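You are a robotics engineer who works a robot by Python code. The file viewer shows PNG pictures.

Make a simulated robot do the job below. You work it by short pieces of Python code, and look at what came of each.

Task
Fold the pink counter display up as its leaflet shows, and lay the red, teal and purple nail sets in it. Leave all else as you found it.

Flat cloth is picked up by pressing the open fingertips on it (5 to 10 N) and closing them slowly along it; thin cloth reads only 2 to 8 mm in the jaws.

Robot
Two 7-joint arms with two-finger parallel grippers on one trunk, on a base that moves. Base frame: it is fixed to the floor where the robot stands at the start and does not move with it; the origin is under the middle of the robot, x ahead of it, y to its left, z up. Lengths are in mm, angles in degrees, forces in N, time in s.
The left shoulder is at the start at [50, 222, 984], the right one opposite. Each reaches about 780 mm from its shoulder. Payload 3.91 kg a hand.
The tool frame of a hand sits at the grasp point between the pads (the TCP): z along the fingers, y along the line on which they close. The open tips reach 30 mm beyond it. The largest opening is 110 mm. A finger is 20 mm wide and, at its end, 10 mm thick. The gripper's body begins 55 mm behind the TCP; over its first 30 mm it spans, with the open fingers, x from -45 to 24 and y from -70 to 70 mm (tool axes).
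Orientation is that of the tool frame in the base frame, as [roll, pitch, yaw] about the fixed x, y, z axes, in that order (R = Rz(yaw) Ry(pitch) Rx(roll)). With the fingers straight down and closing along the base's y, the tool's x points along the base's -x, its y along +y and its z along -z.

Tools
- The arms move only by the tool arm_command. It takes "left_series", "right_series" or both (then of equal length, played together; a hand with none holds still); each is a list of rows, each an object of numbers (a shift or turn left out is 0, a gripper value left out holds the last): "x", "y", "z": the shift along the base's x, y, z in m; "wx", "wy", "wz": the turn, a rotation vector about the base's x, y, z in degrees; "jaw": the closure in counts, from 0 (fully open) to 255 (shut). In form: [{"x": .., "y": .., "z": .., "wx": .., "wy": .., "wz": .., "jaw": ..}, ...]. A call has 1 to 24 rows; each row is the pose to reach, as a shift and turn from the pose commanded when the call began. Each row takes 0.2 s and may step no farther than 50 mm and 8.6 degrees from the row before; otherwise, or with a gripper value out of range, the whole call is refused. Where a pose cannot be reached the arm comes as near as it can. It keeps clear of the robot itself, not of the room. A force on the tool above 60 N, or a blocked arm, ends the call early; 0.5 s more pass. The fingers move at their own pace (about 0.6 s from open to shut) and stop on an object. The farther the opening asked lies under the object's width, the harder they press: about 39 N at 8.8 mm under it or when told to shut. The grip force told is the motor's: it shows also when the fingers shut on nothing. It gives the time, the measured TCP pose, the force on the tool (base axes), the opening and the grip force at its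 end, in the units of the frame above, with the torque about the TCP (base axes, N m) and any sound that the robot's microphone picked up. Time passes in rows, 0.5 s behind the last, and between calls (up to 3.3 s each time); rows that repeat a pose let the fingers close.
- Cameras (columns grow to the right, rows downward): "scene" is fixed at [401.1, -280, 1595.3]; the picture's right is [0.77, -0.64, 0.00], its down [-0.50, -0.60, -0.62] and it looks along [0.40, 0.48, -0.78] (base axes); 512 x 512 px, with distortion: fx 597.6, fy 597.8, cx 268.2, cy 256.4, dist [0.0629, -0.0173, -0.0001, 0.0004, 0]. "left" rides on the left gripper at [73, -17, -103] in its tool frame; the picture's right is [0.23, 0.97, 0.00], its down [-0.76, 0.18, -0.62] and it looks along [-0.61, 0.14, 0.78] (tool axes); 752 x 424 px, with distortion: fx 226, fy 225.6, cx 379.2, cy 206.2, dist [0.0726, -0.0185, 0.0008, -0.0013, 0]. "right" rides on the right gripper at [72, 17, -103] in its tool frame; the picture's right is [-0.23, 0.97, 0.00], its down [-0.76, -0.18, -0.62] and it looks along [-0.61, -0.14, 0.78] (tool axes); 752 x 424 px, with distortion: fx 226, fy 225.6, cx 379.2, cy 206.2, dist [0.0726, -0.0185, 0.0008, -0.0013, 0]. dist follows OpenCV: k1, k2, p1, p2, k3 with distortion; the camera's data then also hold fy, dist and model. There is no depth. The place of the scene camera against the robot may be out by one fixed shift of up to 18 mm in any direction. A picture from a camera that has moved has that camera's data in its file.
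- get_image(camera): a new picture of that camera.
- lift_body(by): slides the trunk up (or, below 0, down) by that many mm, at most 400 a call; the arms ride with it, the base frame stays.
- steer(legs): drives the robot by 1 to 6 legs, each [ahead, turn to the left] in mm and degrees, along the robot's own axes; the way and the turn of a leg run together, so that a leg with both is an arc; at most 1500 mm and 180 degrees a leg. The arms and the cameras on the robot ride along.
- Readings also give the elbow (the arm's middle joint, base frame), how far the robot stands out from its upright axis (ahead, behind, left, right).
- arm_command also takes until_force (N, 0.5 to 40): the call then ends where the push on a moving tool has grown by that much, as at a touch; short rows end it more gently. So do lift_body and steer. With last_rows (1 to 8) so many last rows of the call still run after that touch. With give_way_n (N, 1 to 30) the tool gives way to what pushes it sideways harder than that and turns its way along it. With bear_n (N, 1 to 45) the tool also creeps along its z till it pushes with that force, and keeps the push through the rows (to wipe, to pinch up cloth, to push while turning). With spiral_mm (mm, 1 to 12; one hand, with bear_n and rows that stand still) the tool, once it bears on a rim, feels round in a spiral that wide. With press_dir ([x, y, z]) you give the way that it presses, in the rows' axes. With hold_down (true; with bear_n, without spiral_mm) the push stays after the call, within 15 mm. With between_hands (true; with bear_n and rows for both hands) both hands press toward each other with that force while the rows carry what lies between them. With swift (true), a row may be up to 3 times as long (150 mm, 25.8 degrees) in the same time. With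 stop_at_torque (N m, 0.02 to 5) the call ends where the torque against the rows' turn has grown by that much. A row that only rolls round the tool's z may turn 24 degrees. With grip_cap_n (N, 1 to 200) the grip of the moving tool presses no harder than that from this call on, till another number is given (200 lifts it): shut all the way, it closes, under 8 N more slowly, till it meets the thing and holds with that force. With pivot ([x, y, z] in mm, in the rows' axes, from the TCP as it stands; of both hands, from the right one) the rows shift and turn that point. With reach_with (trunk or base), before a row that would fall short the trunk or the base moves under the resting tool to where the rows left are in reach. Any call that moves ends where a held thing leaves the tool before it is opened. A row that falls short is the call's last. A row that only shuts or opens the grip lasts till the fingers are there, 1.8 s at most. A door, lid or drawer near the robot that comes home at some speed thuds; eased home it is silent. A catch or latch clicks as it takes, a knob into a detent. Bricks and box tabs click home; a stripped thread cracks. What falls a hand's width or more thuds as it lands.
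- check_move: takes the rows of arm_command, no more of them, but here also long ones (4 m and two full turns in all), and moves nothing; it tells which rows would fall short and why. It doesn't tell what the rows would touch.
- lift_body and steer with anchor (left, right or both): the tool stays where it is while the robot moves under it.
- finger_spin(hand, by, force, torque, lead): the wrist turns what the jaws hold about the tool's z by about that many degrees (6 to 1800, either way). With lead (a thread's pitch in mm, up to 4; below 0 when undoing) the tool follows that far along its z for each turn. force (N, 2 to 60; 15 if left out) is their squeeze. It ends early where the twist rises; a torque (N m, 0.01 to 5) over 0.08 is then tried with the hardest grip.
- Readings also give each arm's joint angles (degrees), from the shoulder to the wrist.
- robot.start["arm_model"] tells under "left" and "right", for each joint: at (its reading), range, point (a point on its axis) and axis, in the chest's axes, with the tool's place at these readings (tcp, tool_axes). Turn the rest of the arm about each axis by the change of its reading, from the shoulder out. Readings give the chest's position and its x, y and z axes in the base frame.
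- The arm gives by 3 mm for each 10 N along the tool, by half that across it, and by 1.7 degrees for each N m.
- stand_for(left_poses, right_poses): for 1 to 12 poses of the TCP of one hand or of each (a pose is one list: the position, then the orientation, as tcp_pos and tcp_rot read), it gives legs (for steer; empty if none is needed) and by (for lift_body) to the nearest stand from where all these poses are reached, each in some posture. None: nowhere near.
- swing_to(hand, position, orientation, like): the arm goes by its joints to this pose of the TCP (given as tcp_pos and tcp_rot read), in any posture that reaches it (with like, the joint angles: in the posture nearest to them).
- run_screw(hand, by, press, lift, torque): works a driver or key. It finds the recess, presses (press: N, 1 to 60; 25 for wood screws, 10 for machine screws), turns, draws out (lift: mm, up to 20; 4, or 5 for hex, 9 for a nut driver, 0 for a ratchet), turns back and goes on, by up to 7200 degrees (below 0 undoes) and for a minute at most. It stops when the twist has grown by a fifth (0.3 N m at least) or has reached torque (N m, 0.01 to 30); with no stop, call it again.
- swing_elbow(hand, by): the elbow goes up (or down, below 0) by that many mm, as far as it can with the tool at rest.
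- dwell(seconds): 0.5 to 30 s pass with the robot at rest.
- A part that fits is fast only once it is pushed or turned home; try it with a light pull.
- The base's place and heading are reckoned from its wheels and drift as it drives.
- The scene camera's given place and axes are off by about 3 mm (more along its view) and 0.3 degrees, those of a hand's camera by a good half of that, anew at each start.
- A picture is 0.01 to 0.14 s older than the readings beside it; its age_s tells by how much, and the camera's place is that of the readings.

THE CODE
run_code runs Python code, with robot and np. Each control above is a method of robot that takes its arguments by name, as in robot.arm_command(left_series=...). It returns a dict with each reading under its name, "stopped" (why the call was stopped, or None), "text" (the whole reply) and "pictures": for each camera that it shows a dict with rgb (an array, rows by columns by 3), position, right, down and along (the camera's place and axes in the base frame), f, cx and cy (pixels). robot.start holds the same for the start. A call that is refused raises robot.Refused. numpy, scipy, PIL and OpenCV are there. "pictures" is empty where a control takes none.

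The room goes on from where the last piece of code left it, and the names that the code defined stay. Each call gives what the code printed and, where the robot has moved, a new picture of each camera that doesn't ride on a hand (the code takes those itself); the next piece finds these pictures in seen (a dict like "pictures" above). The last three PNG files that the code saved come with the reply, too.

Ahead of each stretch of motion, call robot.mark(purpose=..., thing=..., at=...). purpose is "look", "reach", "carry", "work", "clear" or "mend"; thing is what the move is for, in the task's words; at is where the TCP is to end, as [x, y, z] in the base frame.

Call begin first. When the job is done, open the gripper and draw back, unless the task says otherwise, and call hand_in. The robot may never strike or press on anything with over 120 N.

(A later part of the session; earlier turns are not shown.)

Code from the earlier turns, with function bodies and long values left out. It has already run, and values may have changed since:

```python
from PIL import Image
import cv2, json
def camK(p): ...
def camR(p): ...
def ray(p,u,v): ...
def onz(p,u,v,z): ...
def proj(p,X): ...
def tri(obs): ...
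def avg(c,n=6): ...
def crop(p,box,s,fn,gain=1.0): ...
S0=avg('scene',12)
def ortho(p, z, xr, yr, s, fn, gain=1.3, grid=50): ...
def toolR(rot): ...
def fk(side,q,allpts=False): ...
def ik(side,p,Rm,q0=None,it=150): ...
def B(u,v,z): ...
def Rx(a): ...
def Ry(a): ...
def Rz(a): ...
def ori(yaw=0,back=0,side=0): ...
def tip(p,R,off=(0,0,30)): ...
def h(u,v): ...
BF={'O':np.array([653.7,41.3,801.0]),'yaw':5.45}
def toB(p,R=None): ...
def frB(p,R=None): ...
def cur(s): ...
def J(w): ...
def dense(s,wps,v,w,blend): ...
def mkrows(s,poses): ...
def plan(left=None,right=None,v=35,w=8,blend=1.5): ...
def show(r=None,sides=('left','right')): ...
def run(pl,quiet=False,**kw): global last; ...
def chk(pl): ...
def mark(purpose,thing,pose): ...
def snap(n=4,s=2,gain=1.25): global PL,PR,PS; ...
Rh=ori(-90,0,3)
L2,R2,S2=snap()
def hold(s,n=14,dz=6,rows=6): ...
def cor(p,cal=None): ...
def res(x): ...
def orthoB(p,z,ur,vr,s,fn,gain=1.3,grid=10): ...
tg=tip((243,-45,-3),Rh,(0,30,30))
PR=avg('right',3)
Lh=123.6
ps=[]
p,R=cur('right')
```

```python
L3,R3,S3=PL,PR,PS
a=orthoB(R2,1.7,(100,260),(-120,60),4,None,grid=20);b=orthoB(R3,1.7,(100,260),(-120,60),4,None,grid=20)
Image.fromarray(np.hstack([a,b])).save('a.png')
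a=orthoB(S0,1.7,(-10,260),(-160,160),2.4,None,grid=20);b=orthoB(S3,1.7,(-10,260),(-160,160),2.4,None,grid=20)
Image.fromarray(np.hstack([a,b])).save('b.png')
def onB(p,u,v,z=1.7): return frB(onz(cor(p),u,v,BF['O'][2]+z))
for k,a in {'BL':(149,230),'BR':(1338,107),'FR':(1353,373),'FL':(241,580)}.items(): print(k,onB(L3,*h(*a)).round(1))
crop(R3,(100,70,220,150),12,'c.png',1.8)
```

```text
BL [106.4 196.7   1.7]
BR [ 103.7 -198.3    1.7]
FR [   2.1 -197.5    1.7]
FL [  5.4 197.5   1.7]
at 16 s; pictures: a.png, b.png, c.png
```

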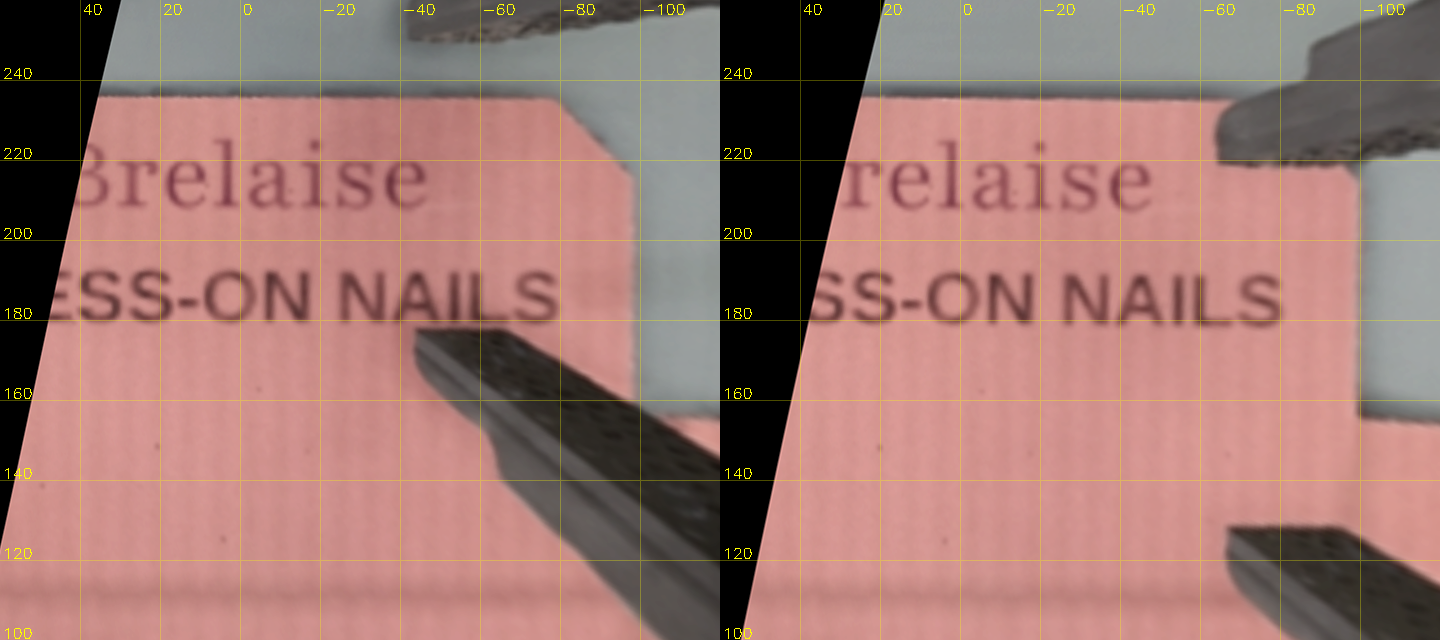

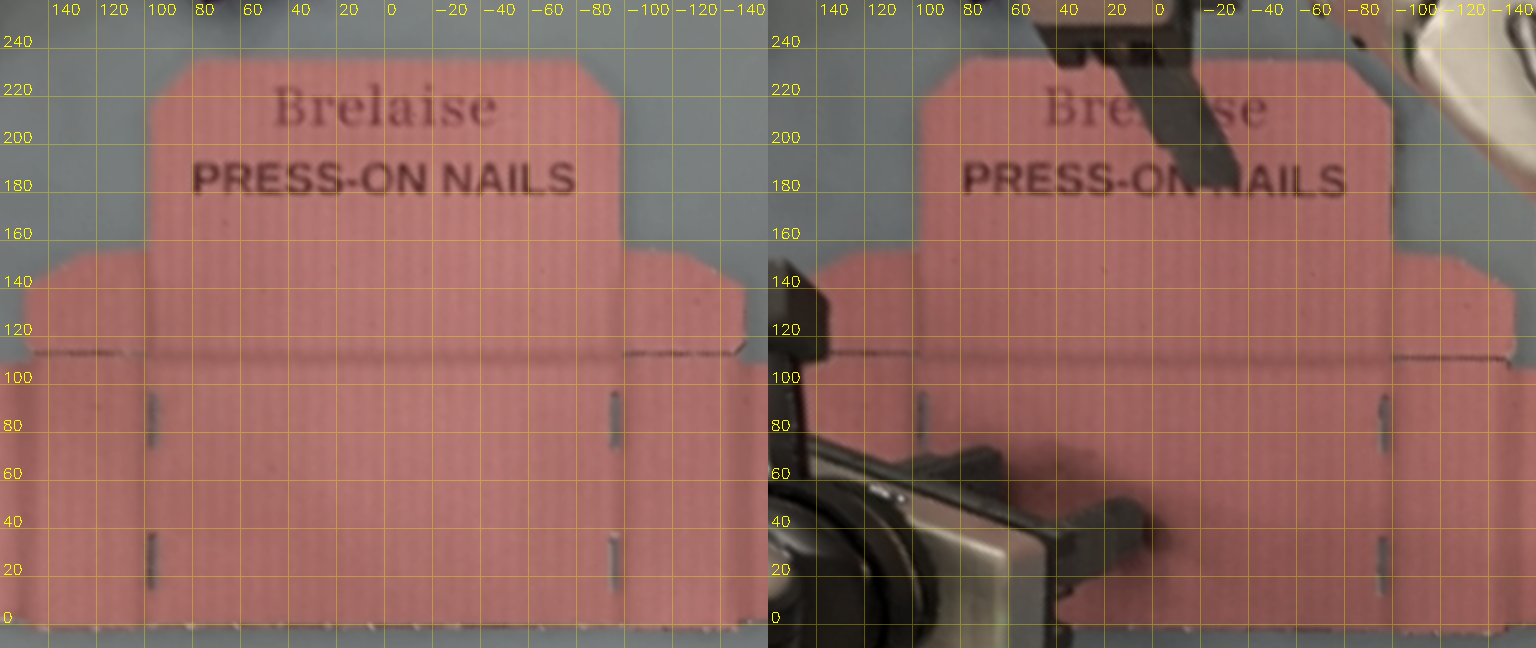

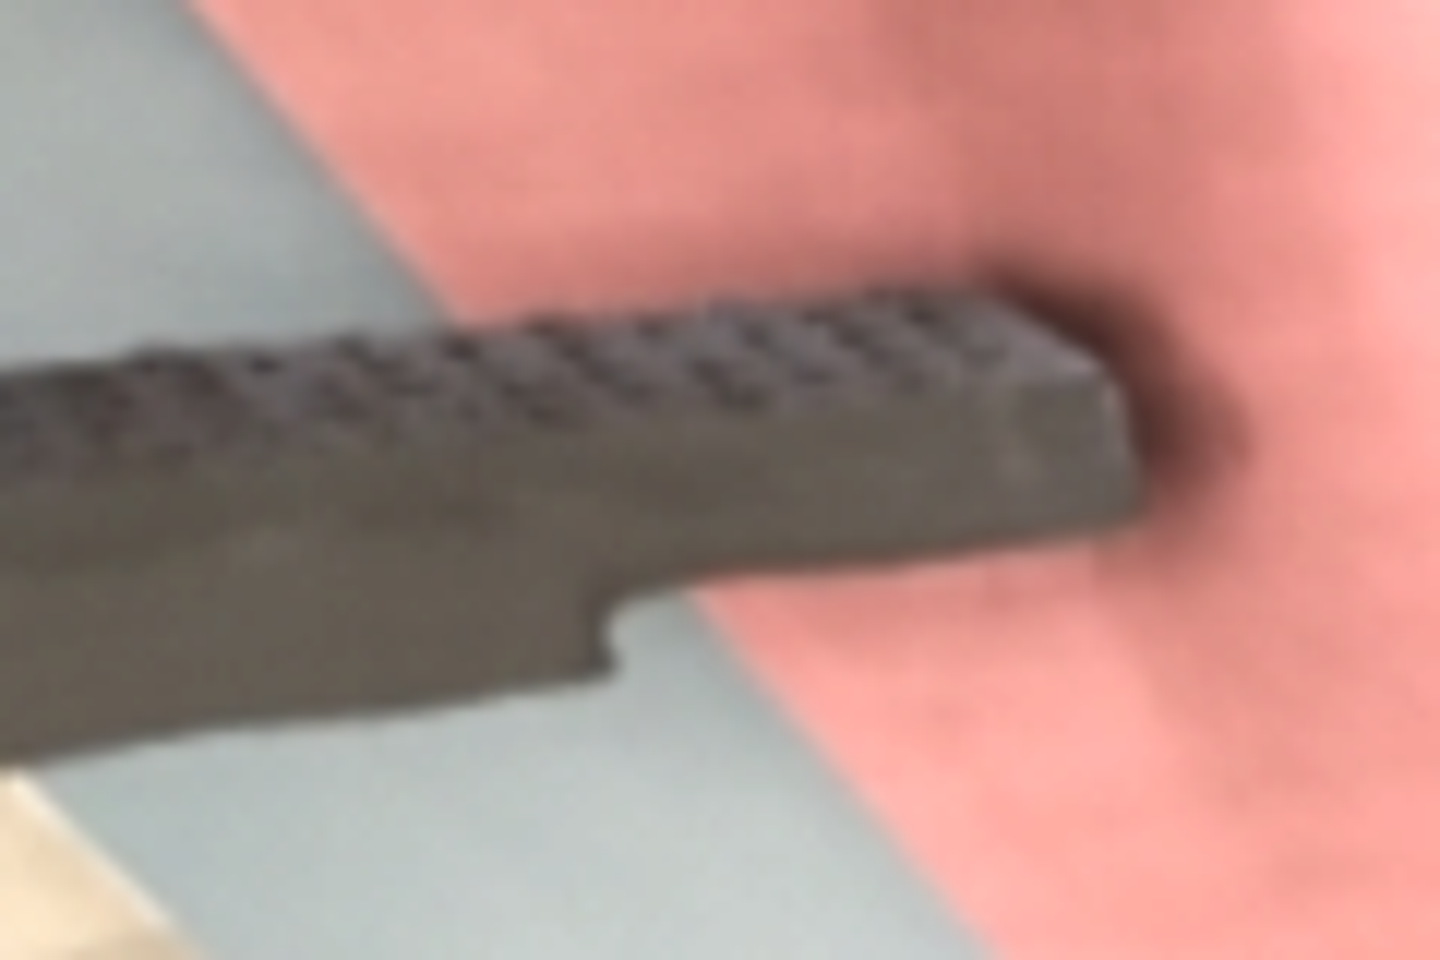

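```python
BF['O']=toB((-1.0,0.3,0));BF['yaw']-=0.38
Rh=ori(-90,0,3);off=(0,30.2,30)
tg=tip((240.5,15,-3),Rh,off)
mark('mend','pink counter display: back panel edge',tg)
pl=plan(right=[tip((240.5,15,18),Rh,off),(*tip((240.5,15,5),Rh,off),None,10)],v=25,blend=1.5)
chk(pl);run(pl,quiet=True)
p,R=cur('right');print((p+R@off).round(2))
run({'right':[(tip((240.5,15,z),Rh,off)[0],Rh,None) for z in np.arange((p+R@off)[2]-1.2,-3.5,-1.2)]},until_force=4)
p,R=cur('right');print([(p+R@[x,30.2,30]).round(2) for x in (-10,10)])
def dirB(d): return [float(x) for x in Rz(BF['yaw'])@np.array(d,float)]
mark('work','pink counter display: fold the back panel up',(p+[-5,0,12],R))
run({'right':[(p,R,None)]*4},bear_n=8,press_dir=dirB((-1,0,0)))
p,R=cur('right');print([(p+R@[x,30.2,30]).round(2) for x in (-10,10)])
A=robot.get_image(camera='right')['pictures']['right'];crop(A,(250,80,560,260),4,'a.png',1.4)
run({'right':[(p+[0,0,z],R,None) for z in (1.5,4,8,12)]},bear_n=8,press_dir=dirB((-1,0,0)))
p,R=cur('right');print([(p+R@[x,30.2,30]).round(2) for x in (-10,10)])
A=robot.get_image(camera='right')['pictures']['right'];crop(A,(250,80,560,260),4,'b.png',1.4)
```

```text
rows 6 every row is in reach
[240.84  16.36   6.76]
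t 19.6 stopped: stopped in row 8 (right hand): the force on the tool changed by as much as was asked; the commanded pose now lies on the row's line, as far along as the tool got
left tip [51.9 37.4  7.4] z [ 0.549 -0.199 -0.812] F [-2.7  0.8 12.7] T [-0.02 -0.08 -0.06] w 50.9 g 0.0 q [ 120.   24. -116.  134. -118.   62.  100.]
right tip [211.1  14.1   1. ] z [-0.044 -0.002 -0.999] F [ 1.2 -0.   0. ] T [ 0.01 -0.05  0.04] w 60.4 g 0.5 q [  99.   -1. -100.   47.  -75.   90.  -42.]
  | left_still pressing with: 14
  | right joints allow a turn about the tool's z of: [220.0, -130.0]
  | stopped in row 8 (right hand): the force on the tool changed by as much as was asked; the commanded pose now lies on the row's line, as far along as the tool got
[array([241.22,   4.08,  -0.27]), array([241.24,  24.08,  -0.31])]
t 20.8 stopped: None
left tip [51.9 37.4  7.4] z [ 0.549 -0.199 -0.812] F [-2.7  1.6 15. ] T [-0.01 -0.07 -0.08] w 50.9 g 0.2 q [ 120.   24. -116.  134. -118.   62.  100.]
right tip [206.2  13.6   1. ] z [-0.042  0.002 -0.999] F [ 5.4  0.6 -0.8] T [ 0.03 -0.12  0.01] w 61.0 g 2.2 q [  99.   -0. -100.   50.  -75.   90.  -41.]
  | left_mean force: [-2.1, 1.16, 13.99]
  | left_still pressing with: 14
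  | right_mean force: [2.5, 0.99, 0.96]
  | right joints allow a turn about the tool's z of: [220.0, -130.0]
[array([236.38,   3.47,  -0.26]), array([ 2.3644e+02,  2.3470e+01, -2.2000e-01])]
t 22.0 stopped: None
left tip [52.2 36.4  5.9] z [ 0.545 -0.196 -0.815] F [-4.2  1.4 13.6] T [-0.   -0.04 -0.1 ] w 50.9 g 0.0 q [ 120.   24. -116.  134. -118.   62.  100.]
right tip [205.6  14.8  13.5] z [-0.042  0.    -0.999] F [5.9 1.  0.1] T [ 0.03 -0.21  0.07] w 61.2 g 2.5 q [ 100.    0. -100.   50.  -74.   91.  -40.]
  | left_still pressing with: 14
  | right joints allow a turn about the tool's z of: [220.0, -130.0]
[array([235.77,   4.62,  12.26]), array([235.86,  24.62,  12.26])]
at 22 s; pictures: scene, a.png, b.png
```

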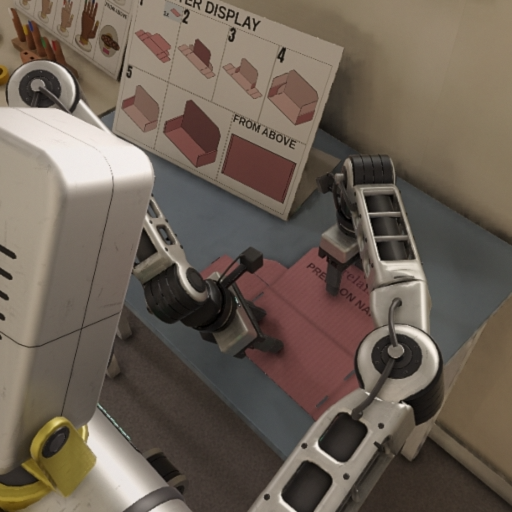

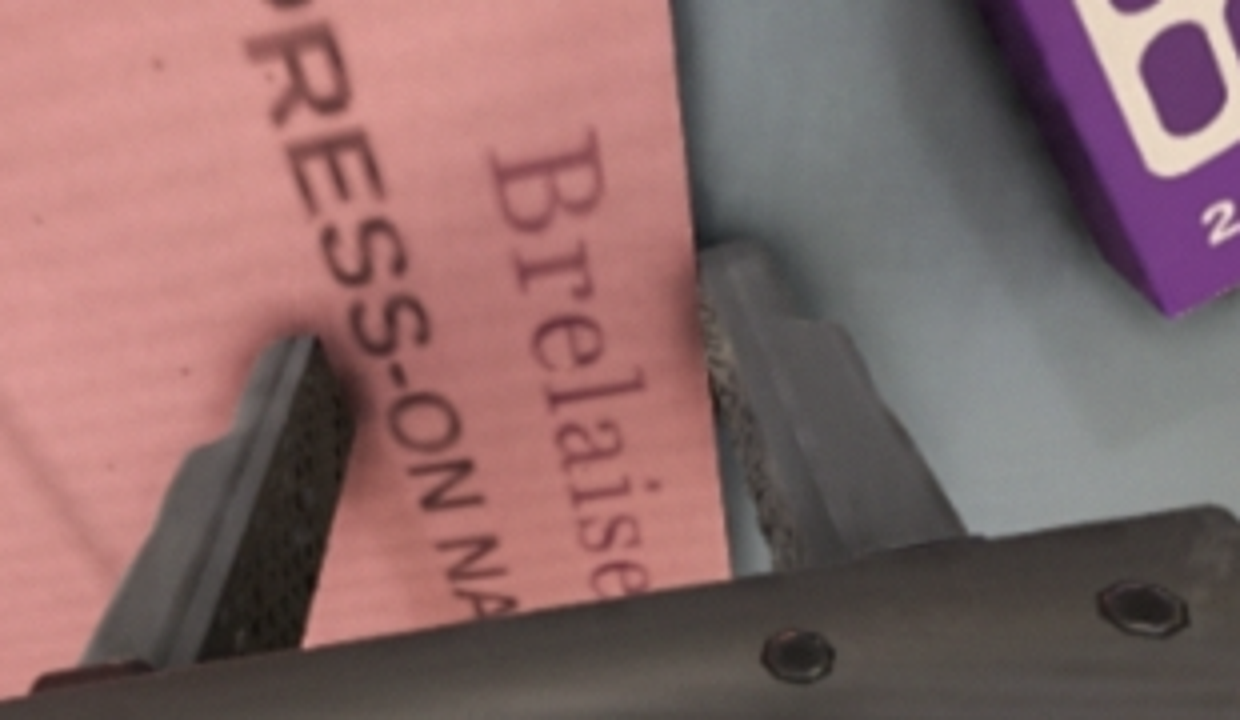

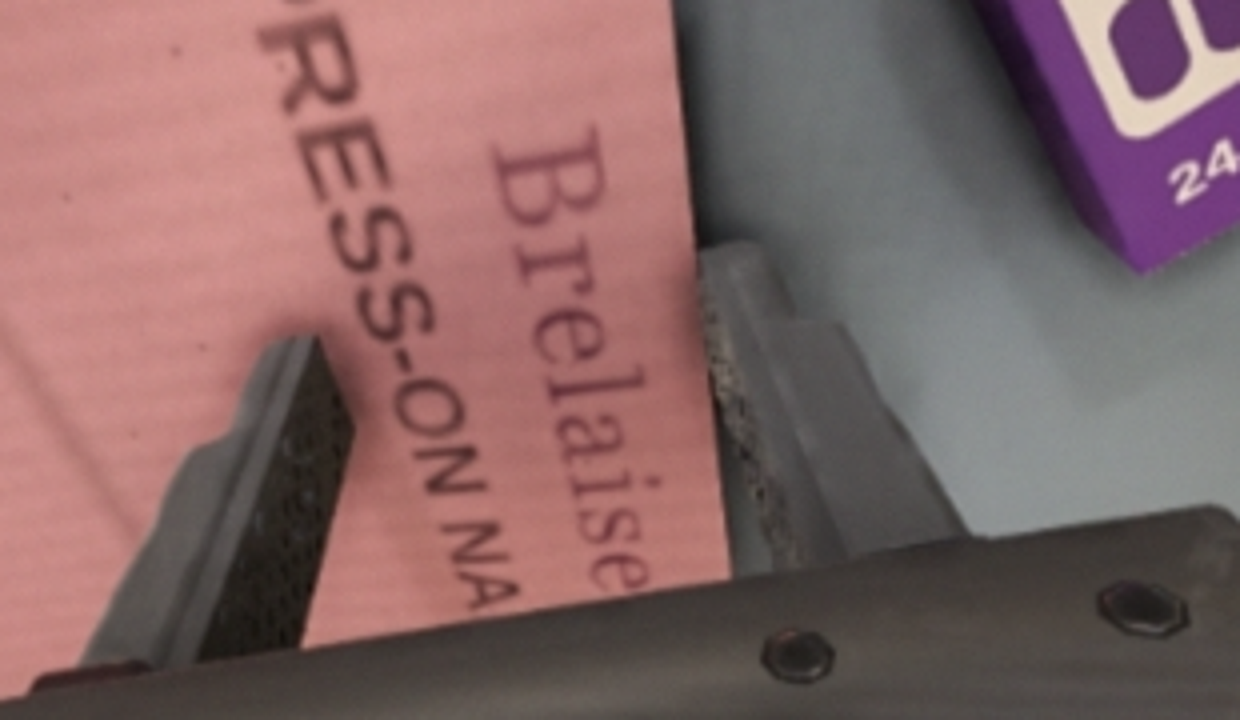

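```python
p,R=cur('right');Lh=124.6;a0=np.arcsin(12.4/Lh)
ps=[]
for a in (8,12,17,22,27,32,37,42,46):
    t=np.radians(a)
    ps.append((p+Lh*np.array([np.cos(t)-np.cos(a0),0,np.sin(t)-np.sin(a0)]),R,None))
mark('work','pink counter display: fold the back panel up',ps[-1])
run({'right':ps},bear_n=6,press_dir=dirB((-0.94,0,-0.34)))
p,R=cur('right');print([(p+R@[x,30.2,30]).round(2) for x in (-10,10)])
snap();
```

```text
t 24.2 stopped: None
left tip [52.2 36.4  6. ] z [ 0.547 -0.198 -0.813] F [-3.1  2.  14.5] T [-0.01 -0.04 -0.13] w 50.9 g 0.1 q [ 120.   24. -116.  134. -118.   62.  100.]
right tip [168.5  15.7  90.7] z [-0.049  0.    -0.999] F [-1.   0.5 -0.5] T [-0.02  0.01  0.03] w 60.3 g 0.1 q [108.   4. -95.  59. -70.  98. -34.]
  | left_still pressing with: 14
  | right joints allow a turn about the tool's z of: [220.0, -140.0]
[array([198.61,   5.64,  89.26]), array([198.67,  25.64,  89.26])]
at 24 s; pictures: scene, left.png, right.png, scene.png
```

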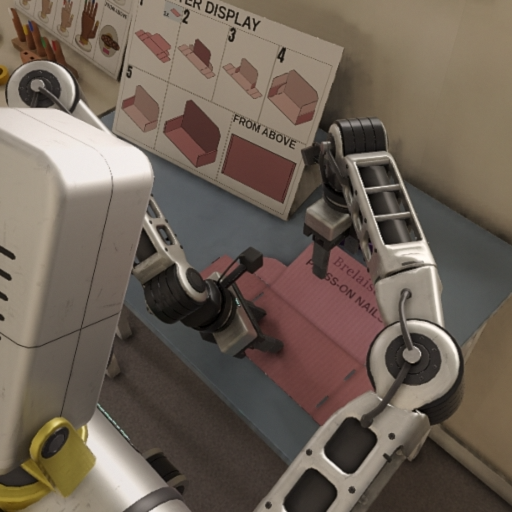

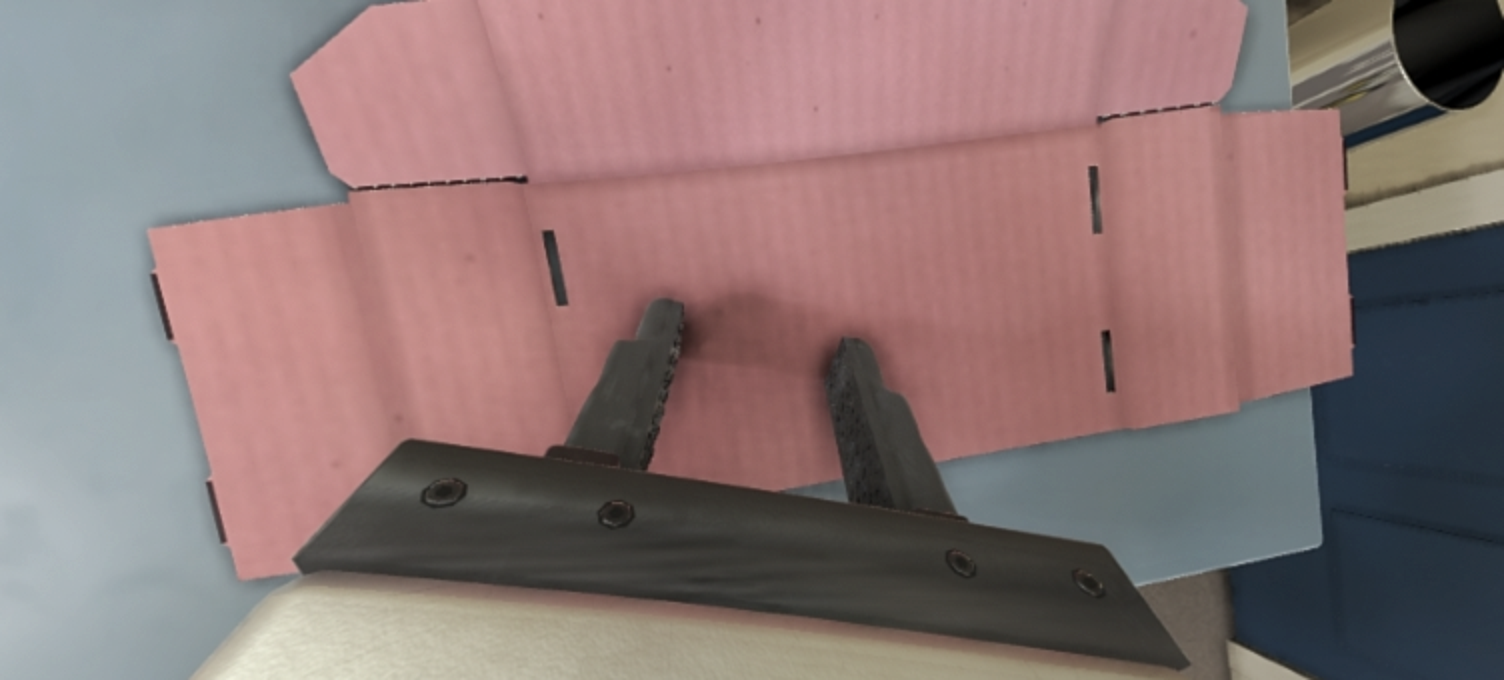

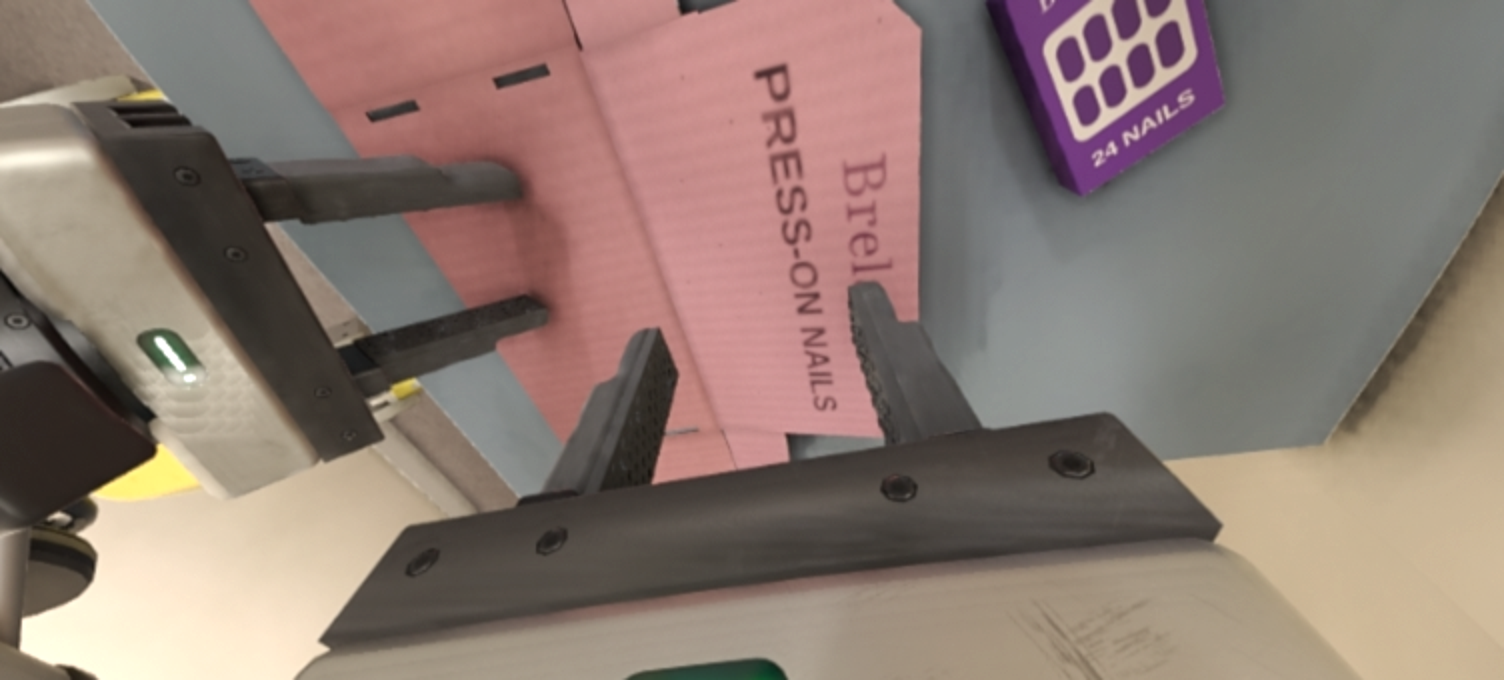

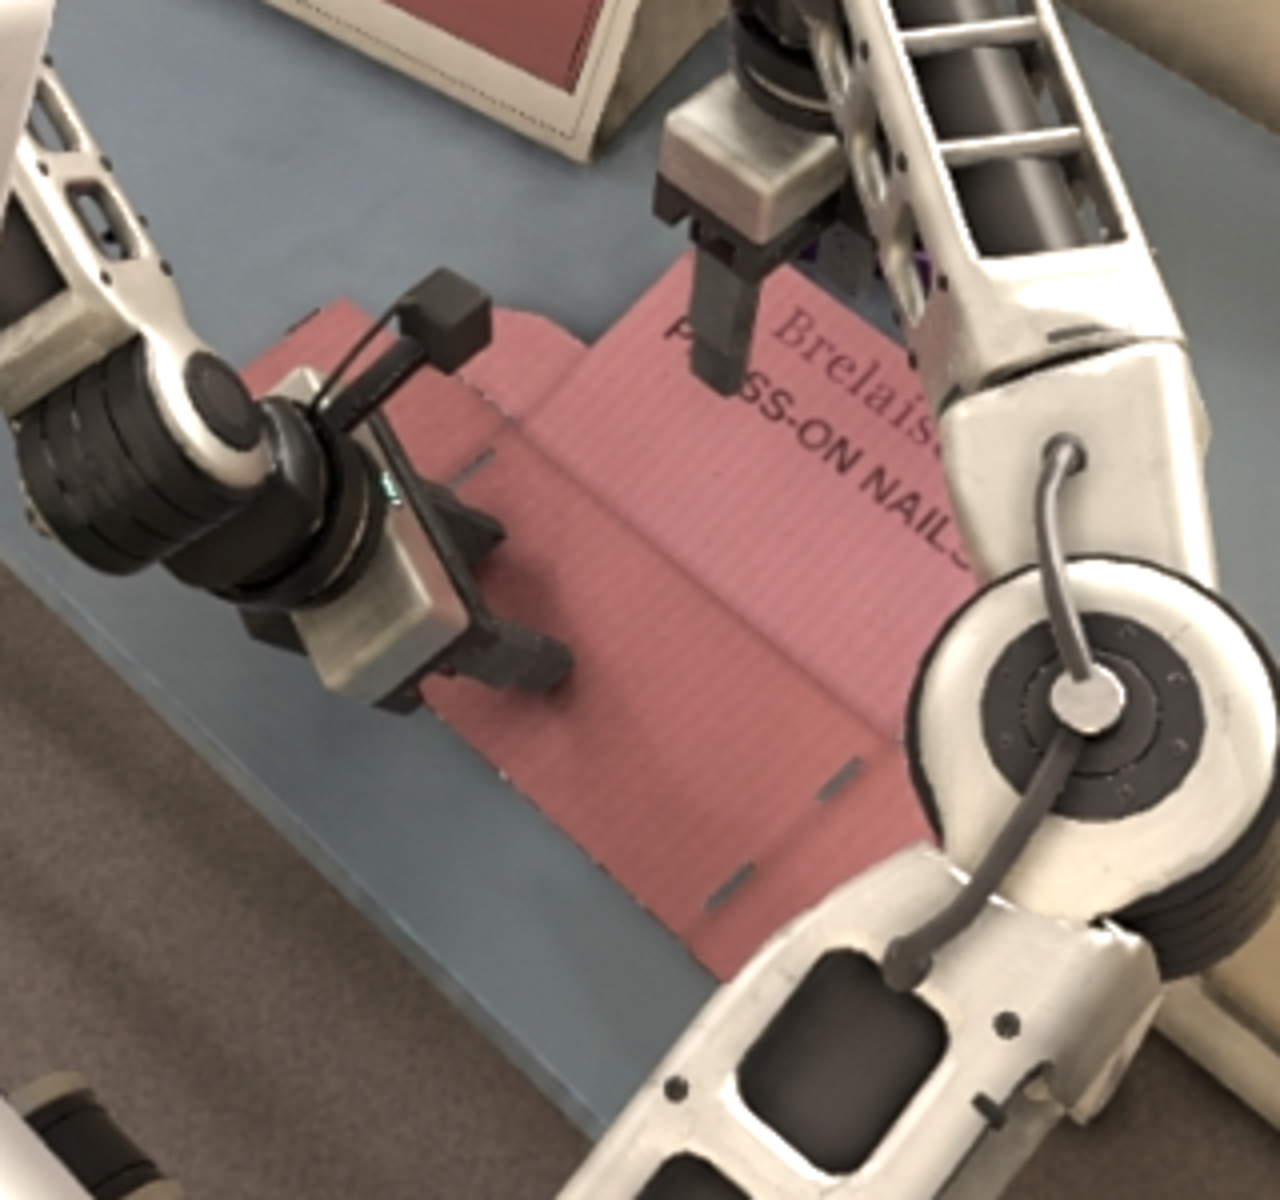

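```python
UH=111.5;VE=98.7;VS=100.8;ZM=0.9
def hdr_pt(r,v,ah,n=0):
    t=np.radians(ah);return np.array([UH+r*np.cos(t)-n*np.sin(t),v,ZM+r*np.sin(t)+n*np.cos(t)])
def ear_pt(sg,r,d,ah,ae):
    t=np.radians(ae);return hdr_pt(r,sg*(VE+d*np.cos(t)),ah,d*np.sin(t))
def side_pt(sg,u,d,aw,af):
    t=np.radians(aw);q=np.array([VS,ZM])+min(d,45)*np.array([np.cos(t),np.sin(t)])
    if d>45: t=np.radians(aw+af/2);q=q+min(d-45,4.8)*np.array([np.cos(t),np.sin(t)])
    if d>49.8: t=np.radians(aw+af);q=q+(d-49.8)*np.array([np.cos(t),np.sin(t)])
    return np.array([u,sg*q[0],q[1]])
ST=dict(h=20,eL=0,eR=0,wL=0,wR=0,fL=0,fR=0)
def wire(S):
    out=[[(0,-VS,ZM),(0,VS,ZM),(UH,VS,ZM),(UH,-VS,ZM)],[hdr_pt(r,v,S['h']) for r,v in ((0,-99),(105,-99),(124.6,-79),(124.6,79),(105,99),(0,99))]]
    for sg,c in ((1,'L'),(-1,'R')):
        out.append([ear_pt(sg,r,d,S['h'],S['e'+c]) for r,d in ((2,0),(2,47.5),(6,51.2),(29.5,51.2),(43.5,26.5),(45,0))])
        out.append([side_pt(sg,u,d,S['w'+c],S['f'+c]) for u,d in ((0,0),(0,45),(112,45),(112,0))])
        out.append([side_pt(sg,u,d,S['w'+c],S['f'+c]) for u,d in ((2,49.8),(5,96.7),(105.8,96.7),(109,49.8))])
    return out
def overlay(p,S,fn,box=None,s=2,gain=1.3):
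    box=box or ((0,0,752,340) if 'side' in p else (140,180,460,480));s=s if 'side' in p else max(s,4)
    crop(p,box,s,fn,gain);im=np.array(Image.open(fn));q=cor(p)
    for poly in wire(S):
        poly=[np.array(x,float) for x in poly]
        for a,b in zip(poly,poly[1:]+poly[:1]):
            X=np.array([toB(a+(b-a)*t) for t in np.linspace(0,1,12)]);Xc=(X-q['position'])@camR(q).T
            ok=(Xc[:,2]>5)&((Xc[:,0]**2+Xc[:,1]**2)<4.5*Xc[:,2]**2)
            if ok.sum()>1:
                uv=(proj(q,X[ok])+0.5-box[:2])*s
                cv2.polylines(im,[(uv*16).astype(np.int32)],False,(0,255,0),1,cv2.LINE_AA,4)
    Image.fromarray(im).save(fn)
def fit1(p,uv,f,lo,hi):
    A=np.arange(lo,hi,0.25);e=np.linalg.norm(proj(cor(p),[toB(f(a)) for a in A])-uv,axis=1);return A[e.argmin()],round(e.min(),1)
print(fit1(PR,h(921,30),lambda a:hdr_pt(124.6,79,a,0.8),0,60),fit1(PL,h(290,75),lambda a:ear_pt(1,29.5,51.2,a,0),0,60))
ST['h']=fit1(PR,h(921,30),lambda a:hdr_pt(124.6,79,a,0.8),0,60)[0]
overlay(PL,ST,'left.png');overlay(PR,ST,'right.png')
```

```text
(np.float64(21.75), np.float64(5.9)) (np.float64(14.25), np.float64(0.9))
at 24 s; pictures: left.png, right.png
```

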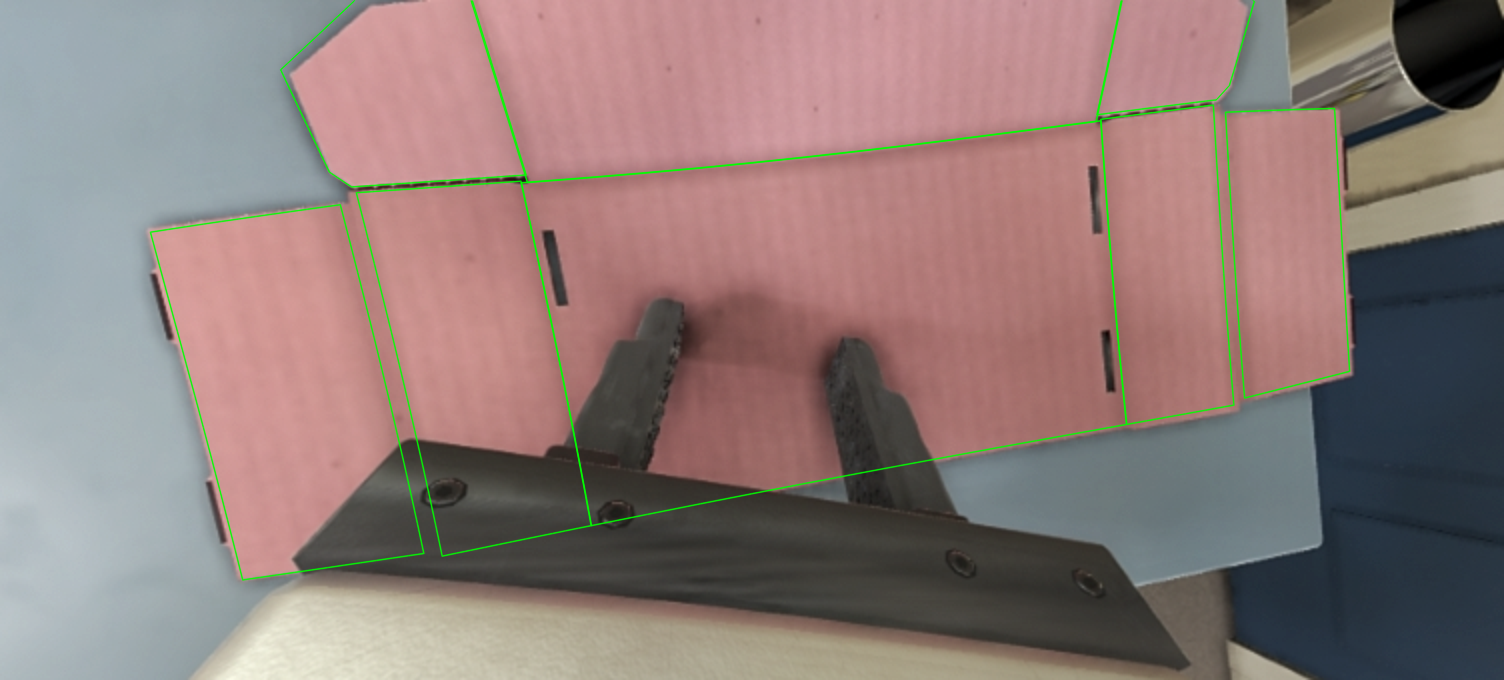

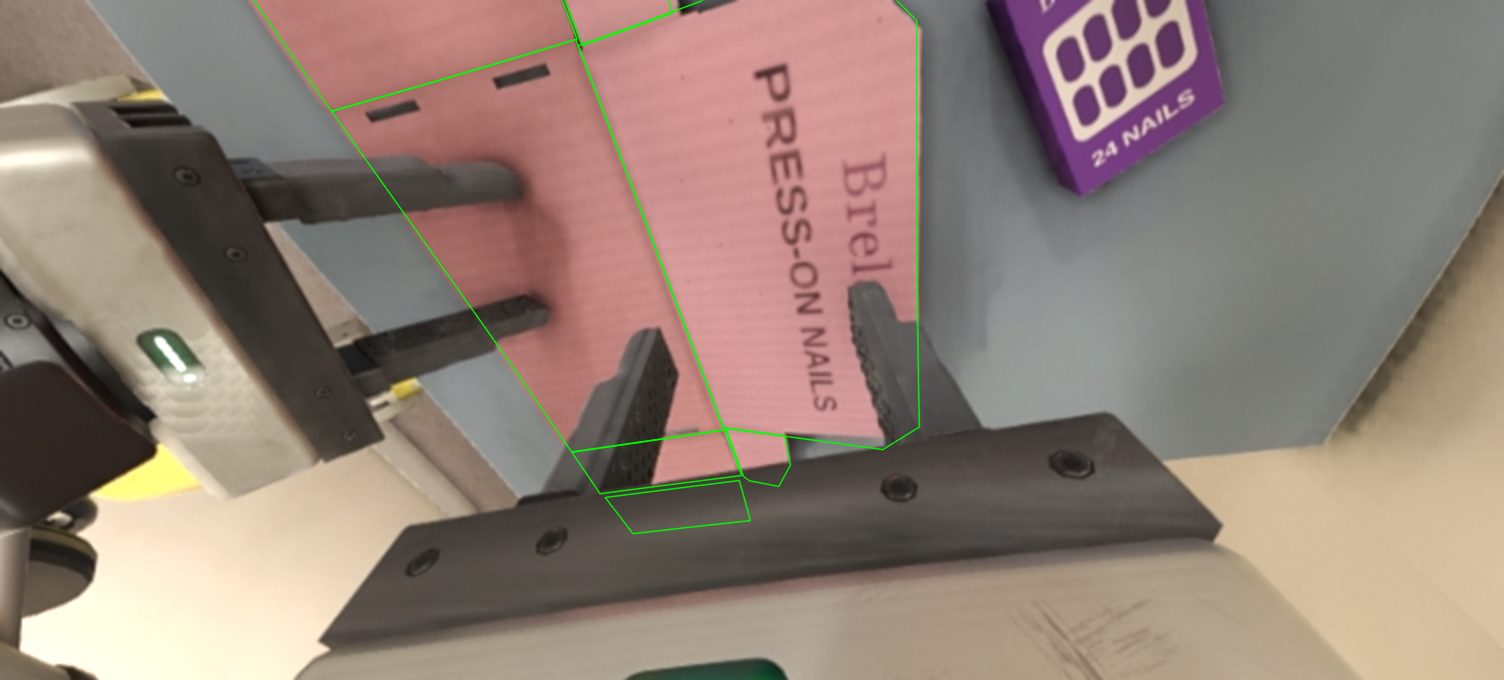

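```python
def boxpts(xr,yr,zr,d=2.5):
    g=[np.linspace(a,b,max(2,int(abs(b-a)/d)+1)) for a,b in (xr,yr,zr)]
    G=np.stack(np.meshgrid(*g,indexing='ij'),-1);m=np.zeros(G.shape[:3],bool);m[[0,-1]]=1;m[:,[0,-1]]=1;m[:,:,[0,-1]]=1
    return G[m]
def grip(s,w):
    F={}
    for sg,n in ((1,'f+'),(-1,'f-')):
        F[n]=np.vstack([boxpts((-10,10),(sg*w/2,sg*(w/2+10)),(8,30)),boxpts((-10,10),(sg*w/2,sg*(w/2+15.5)),(-55,8))])
    F['body']=boxpts((-45,26),(-70,70),(-115,-55),5)
    cy=17 if s=='right' else -17
    F['cam']=boxpts((55,102),(cy-20,cy+22),(-135,-90),6)
    return F
def world(F,pose): return {k:v@pose[1].T+pose[0] for k,v in F.items()}
def hdr_angle(s,pose,w):
    o={}
    for k,X in world(grip(s,w),pose).items():
        r=np.hypot(X[:,0]-UH,X[:,2]-ZM);m=(abs(X[:,1])<99)&(r<124.6)&(r+abs(X[:,1])<204)
        if m.any(): a=np.degrees(np.arctan2(X[m,2]-ZM,X[m,0]-UH));o[k]=(round(a.min(),1),round(a.max(),1))
    return o
for a in (12,14,16):
    print(a,(proj(cor(PR),[toB(hdr_pt(r,-99,a,.8)) for r in (45,100)])*2+.5).round(),(proj(cor(PR),[toB(hdr_pt(124.6,79,a,.8))])*2+.5).round(),((proj(cor(PS),[toB(hdr_pt(r,99,a,.8)) for r in (45,100)])+.5-[140,180])*4).round())
R50=ori(-90,-50)
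wp1=[(*tip((195,-85,75),ori(-90,-28)),25),(*tip((211,-122,35),R50),0),(*tip((211,-116,10.5),R50),0,15)]
def arcp(a,r,v): t=np.radians(a);return (UH+r*np.cos(t),v,ZM+r*np.sin(t))
wp2=[(*tip((211,-99,10.5),R50),None,10),(*tip(arcp(11,99,-92),R50),None,10)]+[tip(arcp(a,r,v),ori(-90,l)) for a,r,v,l in ((22,96,-90,-50),(35,92,-88,-48),(50,90,-82,-44),(65,90,-76,-40),(80,92,-72,-36),(95,95,-70,-33),(105,97,-70,-31),(114,98,-70,-30))]
for w_ in wp1+wp2: print((w_[0]+w_[1]@[0,0,30]).round(),hdr_angle('right',w_,0),min(X[:,2].min() for X in world(grip('right',0),w_).values()).round(1))
print('left',hdr_angle('left',cur('left'),51))
from scipy.spatial import cKDTree
def gap(pl_,wl,pr_,wr):
    A=np.vstack(list(world(grip('left',wl),pl_).values()));B_=np.vstack(list(world(grip('right',wr),pr_).values()))
    return cKDTree(A).query(B_)[0].min().round(1)
print(gap(cur('left'),51,wp2[-1],0))
pl=plan(right=wp1,v=30);chk(pl)
```

```text
12 [[787. 428.]
 [877. 428.]] [[923.  14.]] [[589. 350.]
 [680. 261.]]
14 [[786. 430.]
 [877. 432.]] [[922.  15.]] [[589. 348.]
 [679. 257.]]
16 [[786. 431.]
 [876. 436.]] [[921.  16.]] [[588. 347.]
 [678. 253.]]
[195. -85.  75.] {'f+': (np.float64(38.7), np.float64(46.7)), 'f-': (np.float64(39.7), np.float64(51.8))} 70.3
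[ 211. -122.   35.] {} 27.3
[ 211. -116.   10.] {} 2.8
[211. -99.  10.] {'f+': (np.float64(6.3), np.float64(12.8)), 'f-': (np.float64(6.6), np.float64(14.1))} 2.8
[209. -92.  20.] {'f+': (np.float64(6.1), np.float64(20.9)), 'f-': (np.float64(6.6), np.float64(23.1))} 12.1
[201. -90.  37.] {'f+': (np.float64(16.0), np.float64(32.2)), 'f-': (np.float64(17.6), np.float64(35.3))} 29.2
[187. -88.  54.] {'f+': (np.float64(28.0), np.float64(44.8)), 'f-': (np.float64(31.0), np.float64(51.4))} 46.2
[169. -82.  70.] {'f+': (np.float64(42.4), np.float64(58.3)), 'f-': (np.float64(47.0), np.float64(66.4))} 62.9
[150. -76.  82.] {'f+': (np.float64(57.4), np.float64(70.7)), 'f-': (np.float64(63.2), np.float64(78.7))} 76.0
[127. -72.  92.] {'f+': (np.float64(72.9), np.float64(82.4)), 'f-': (np.float64(79.3), np.float64(89.8))} 85.6
[103. -70.  96.] {'f+': (np.float64(86.2), np.float64(95.3)), 'f-': (np.float64(93.8), np.float64(102.5))} 90.1
[ 86. -70.  95.] {'f+': (np.float64(94.4), np.float64(105.8)), 'f-': (np.float64(101.6), np.float64(111.6))} 89.4
[ 72. -70.  90.] {'f+': (np.float64(101.4), np.float64(115.2)), 'f-': (np.float64(108.7), np.float64(120.5))} 85.4
left {'f+': (np.float64(-179.5), np.float64(179.4)), 'f-': (np.float64(-179.3), np.float64(179.2)), 'body': (np.float64(128.3), np.float64(144.6))}
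73.0
rows 10 every row is in reach
at 24 s; pictures: scene
```

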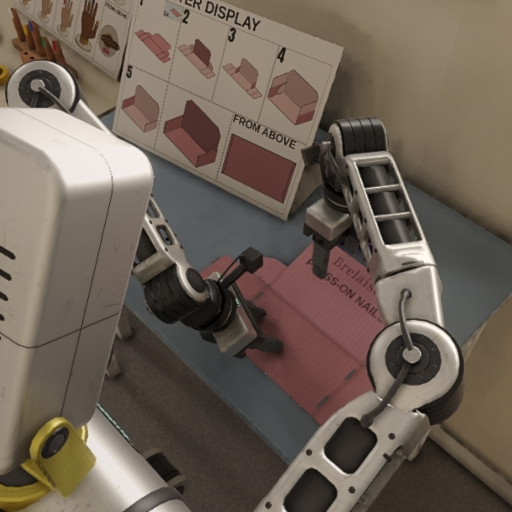

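```python
mark('reach','pink counter display: under the back panel',wp1[-1])
run(pl)
snap();ST['h']=15;overlay(PR,ST,'right.png')
```

```text
t 26.5 stopped: None
left tip [52.2 36.3  6. ] z [ 0.547 -0.198 -0.813] F [-2.6  0.8 14.3] T [-0.02 -0.06 -0.09] w 50.9 g 0.0 q [ 120.   24. -116.  134. -118.   62.  100.]
right tip [ 212.1 -117.6   10.4] z [ 0.003  0.766 -0.643] F [ 0.1 -0.4 -0.6] T [-0.03 -0.01  0.02] w 0.2 g 30.3 q [ 79.  43. -77.  72. -54.  70. -69.]
  | left_still pressing with: 14
  | right joints allow a turn about the tool's z of: [270.0, -110.0]
at 27 s; pictures: scene, left.png, scene.png, right.png
```

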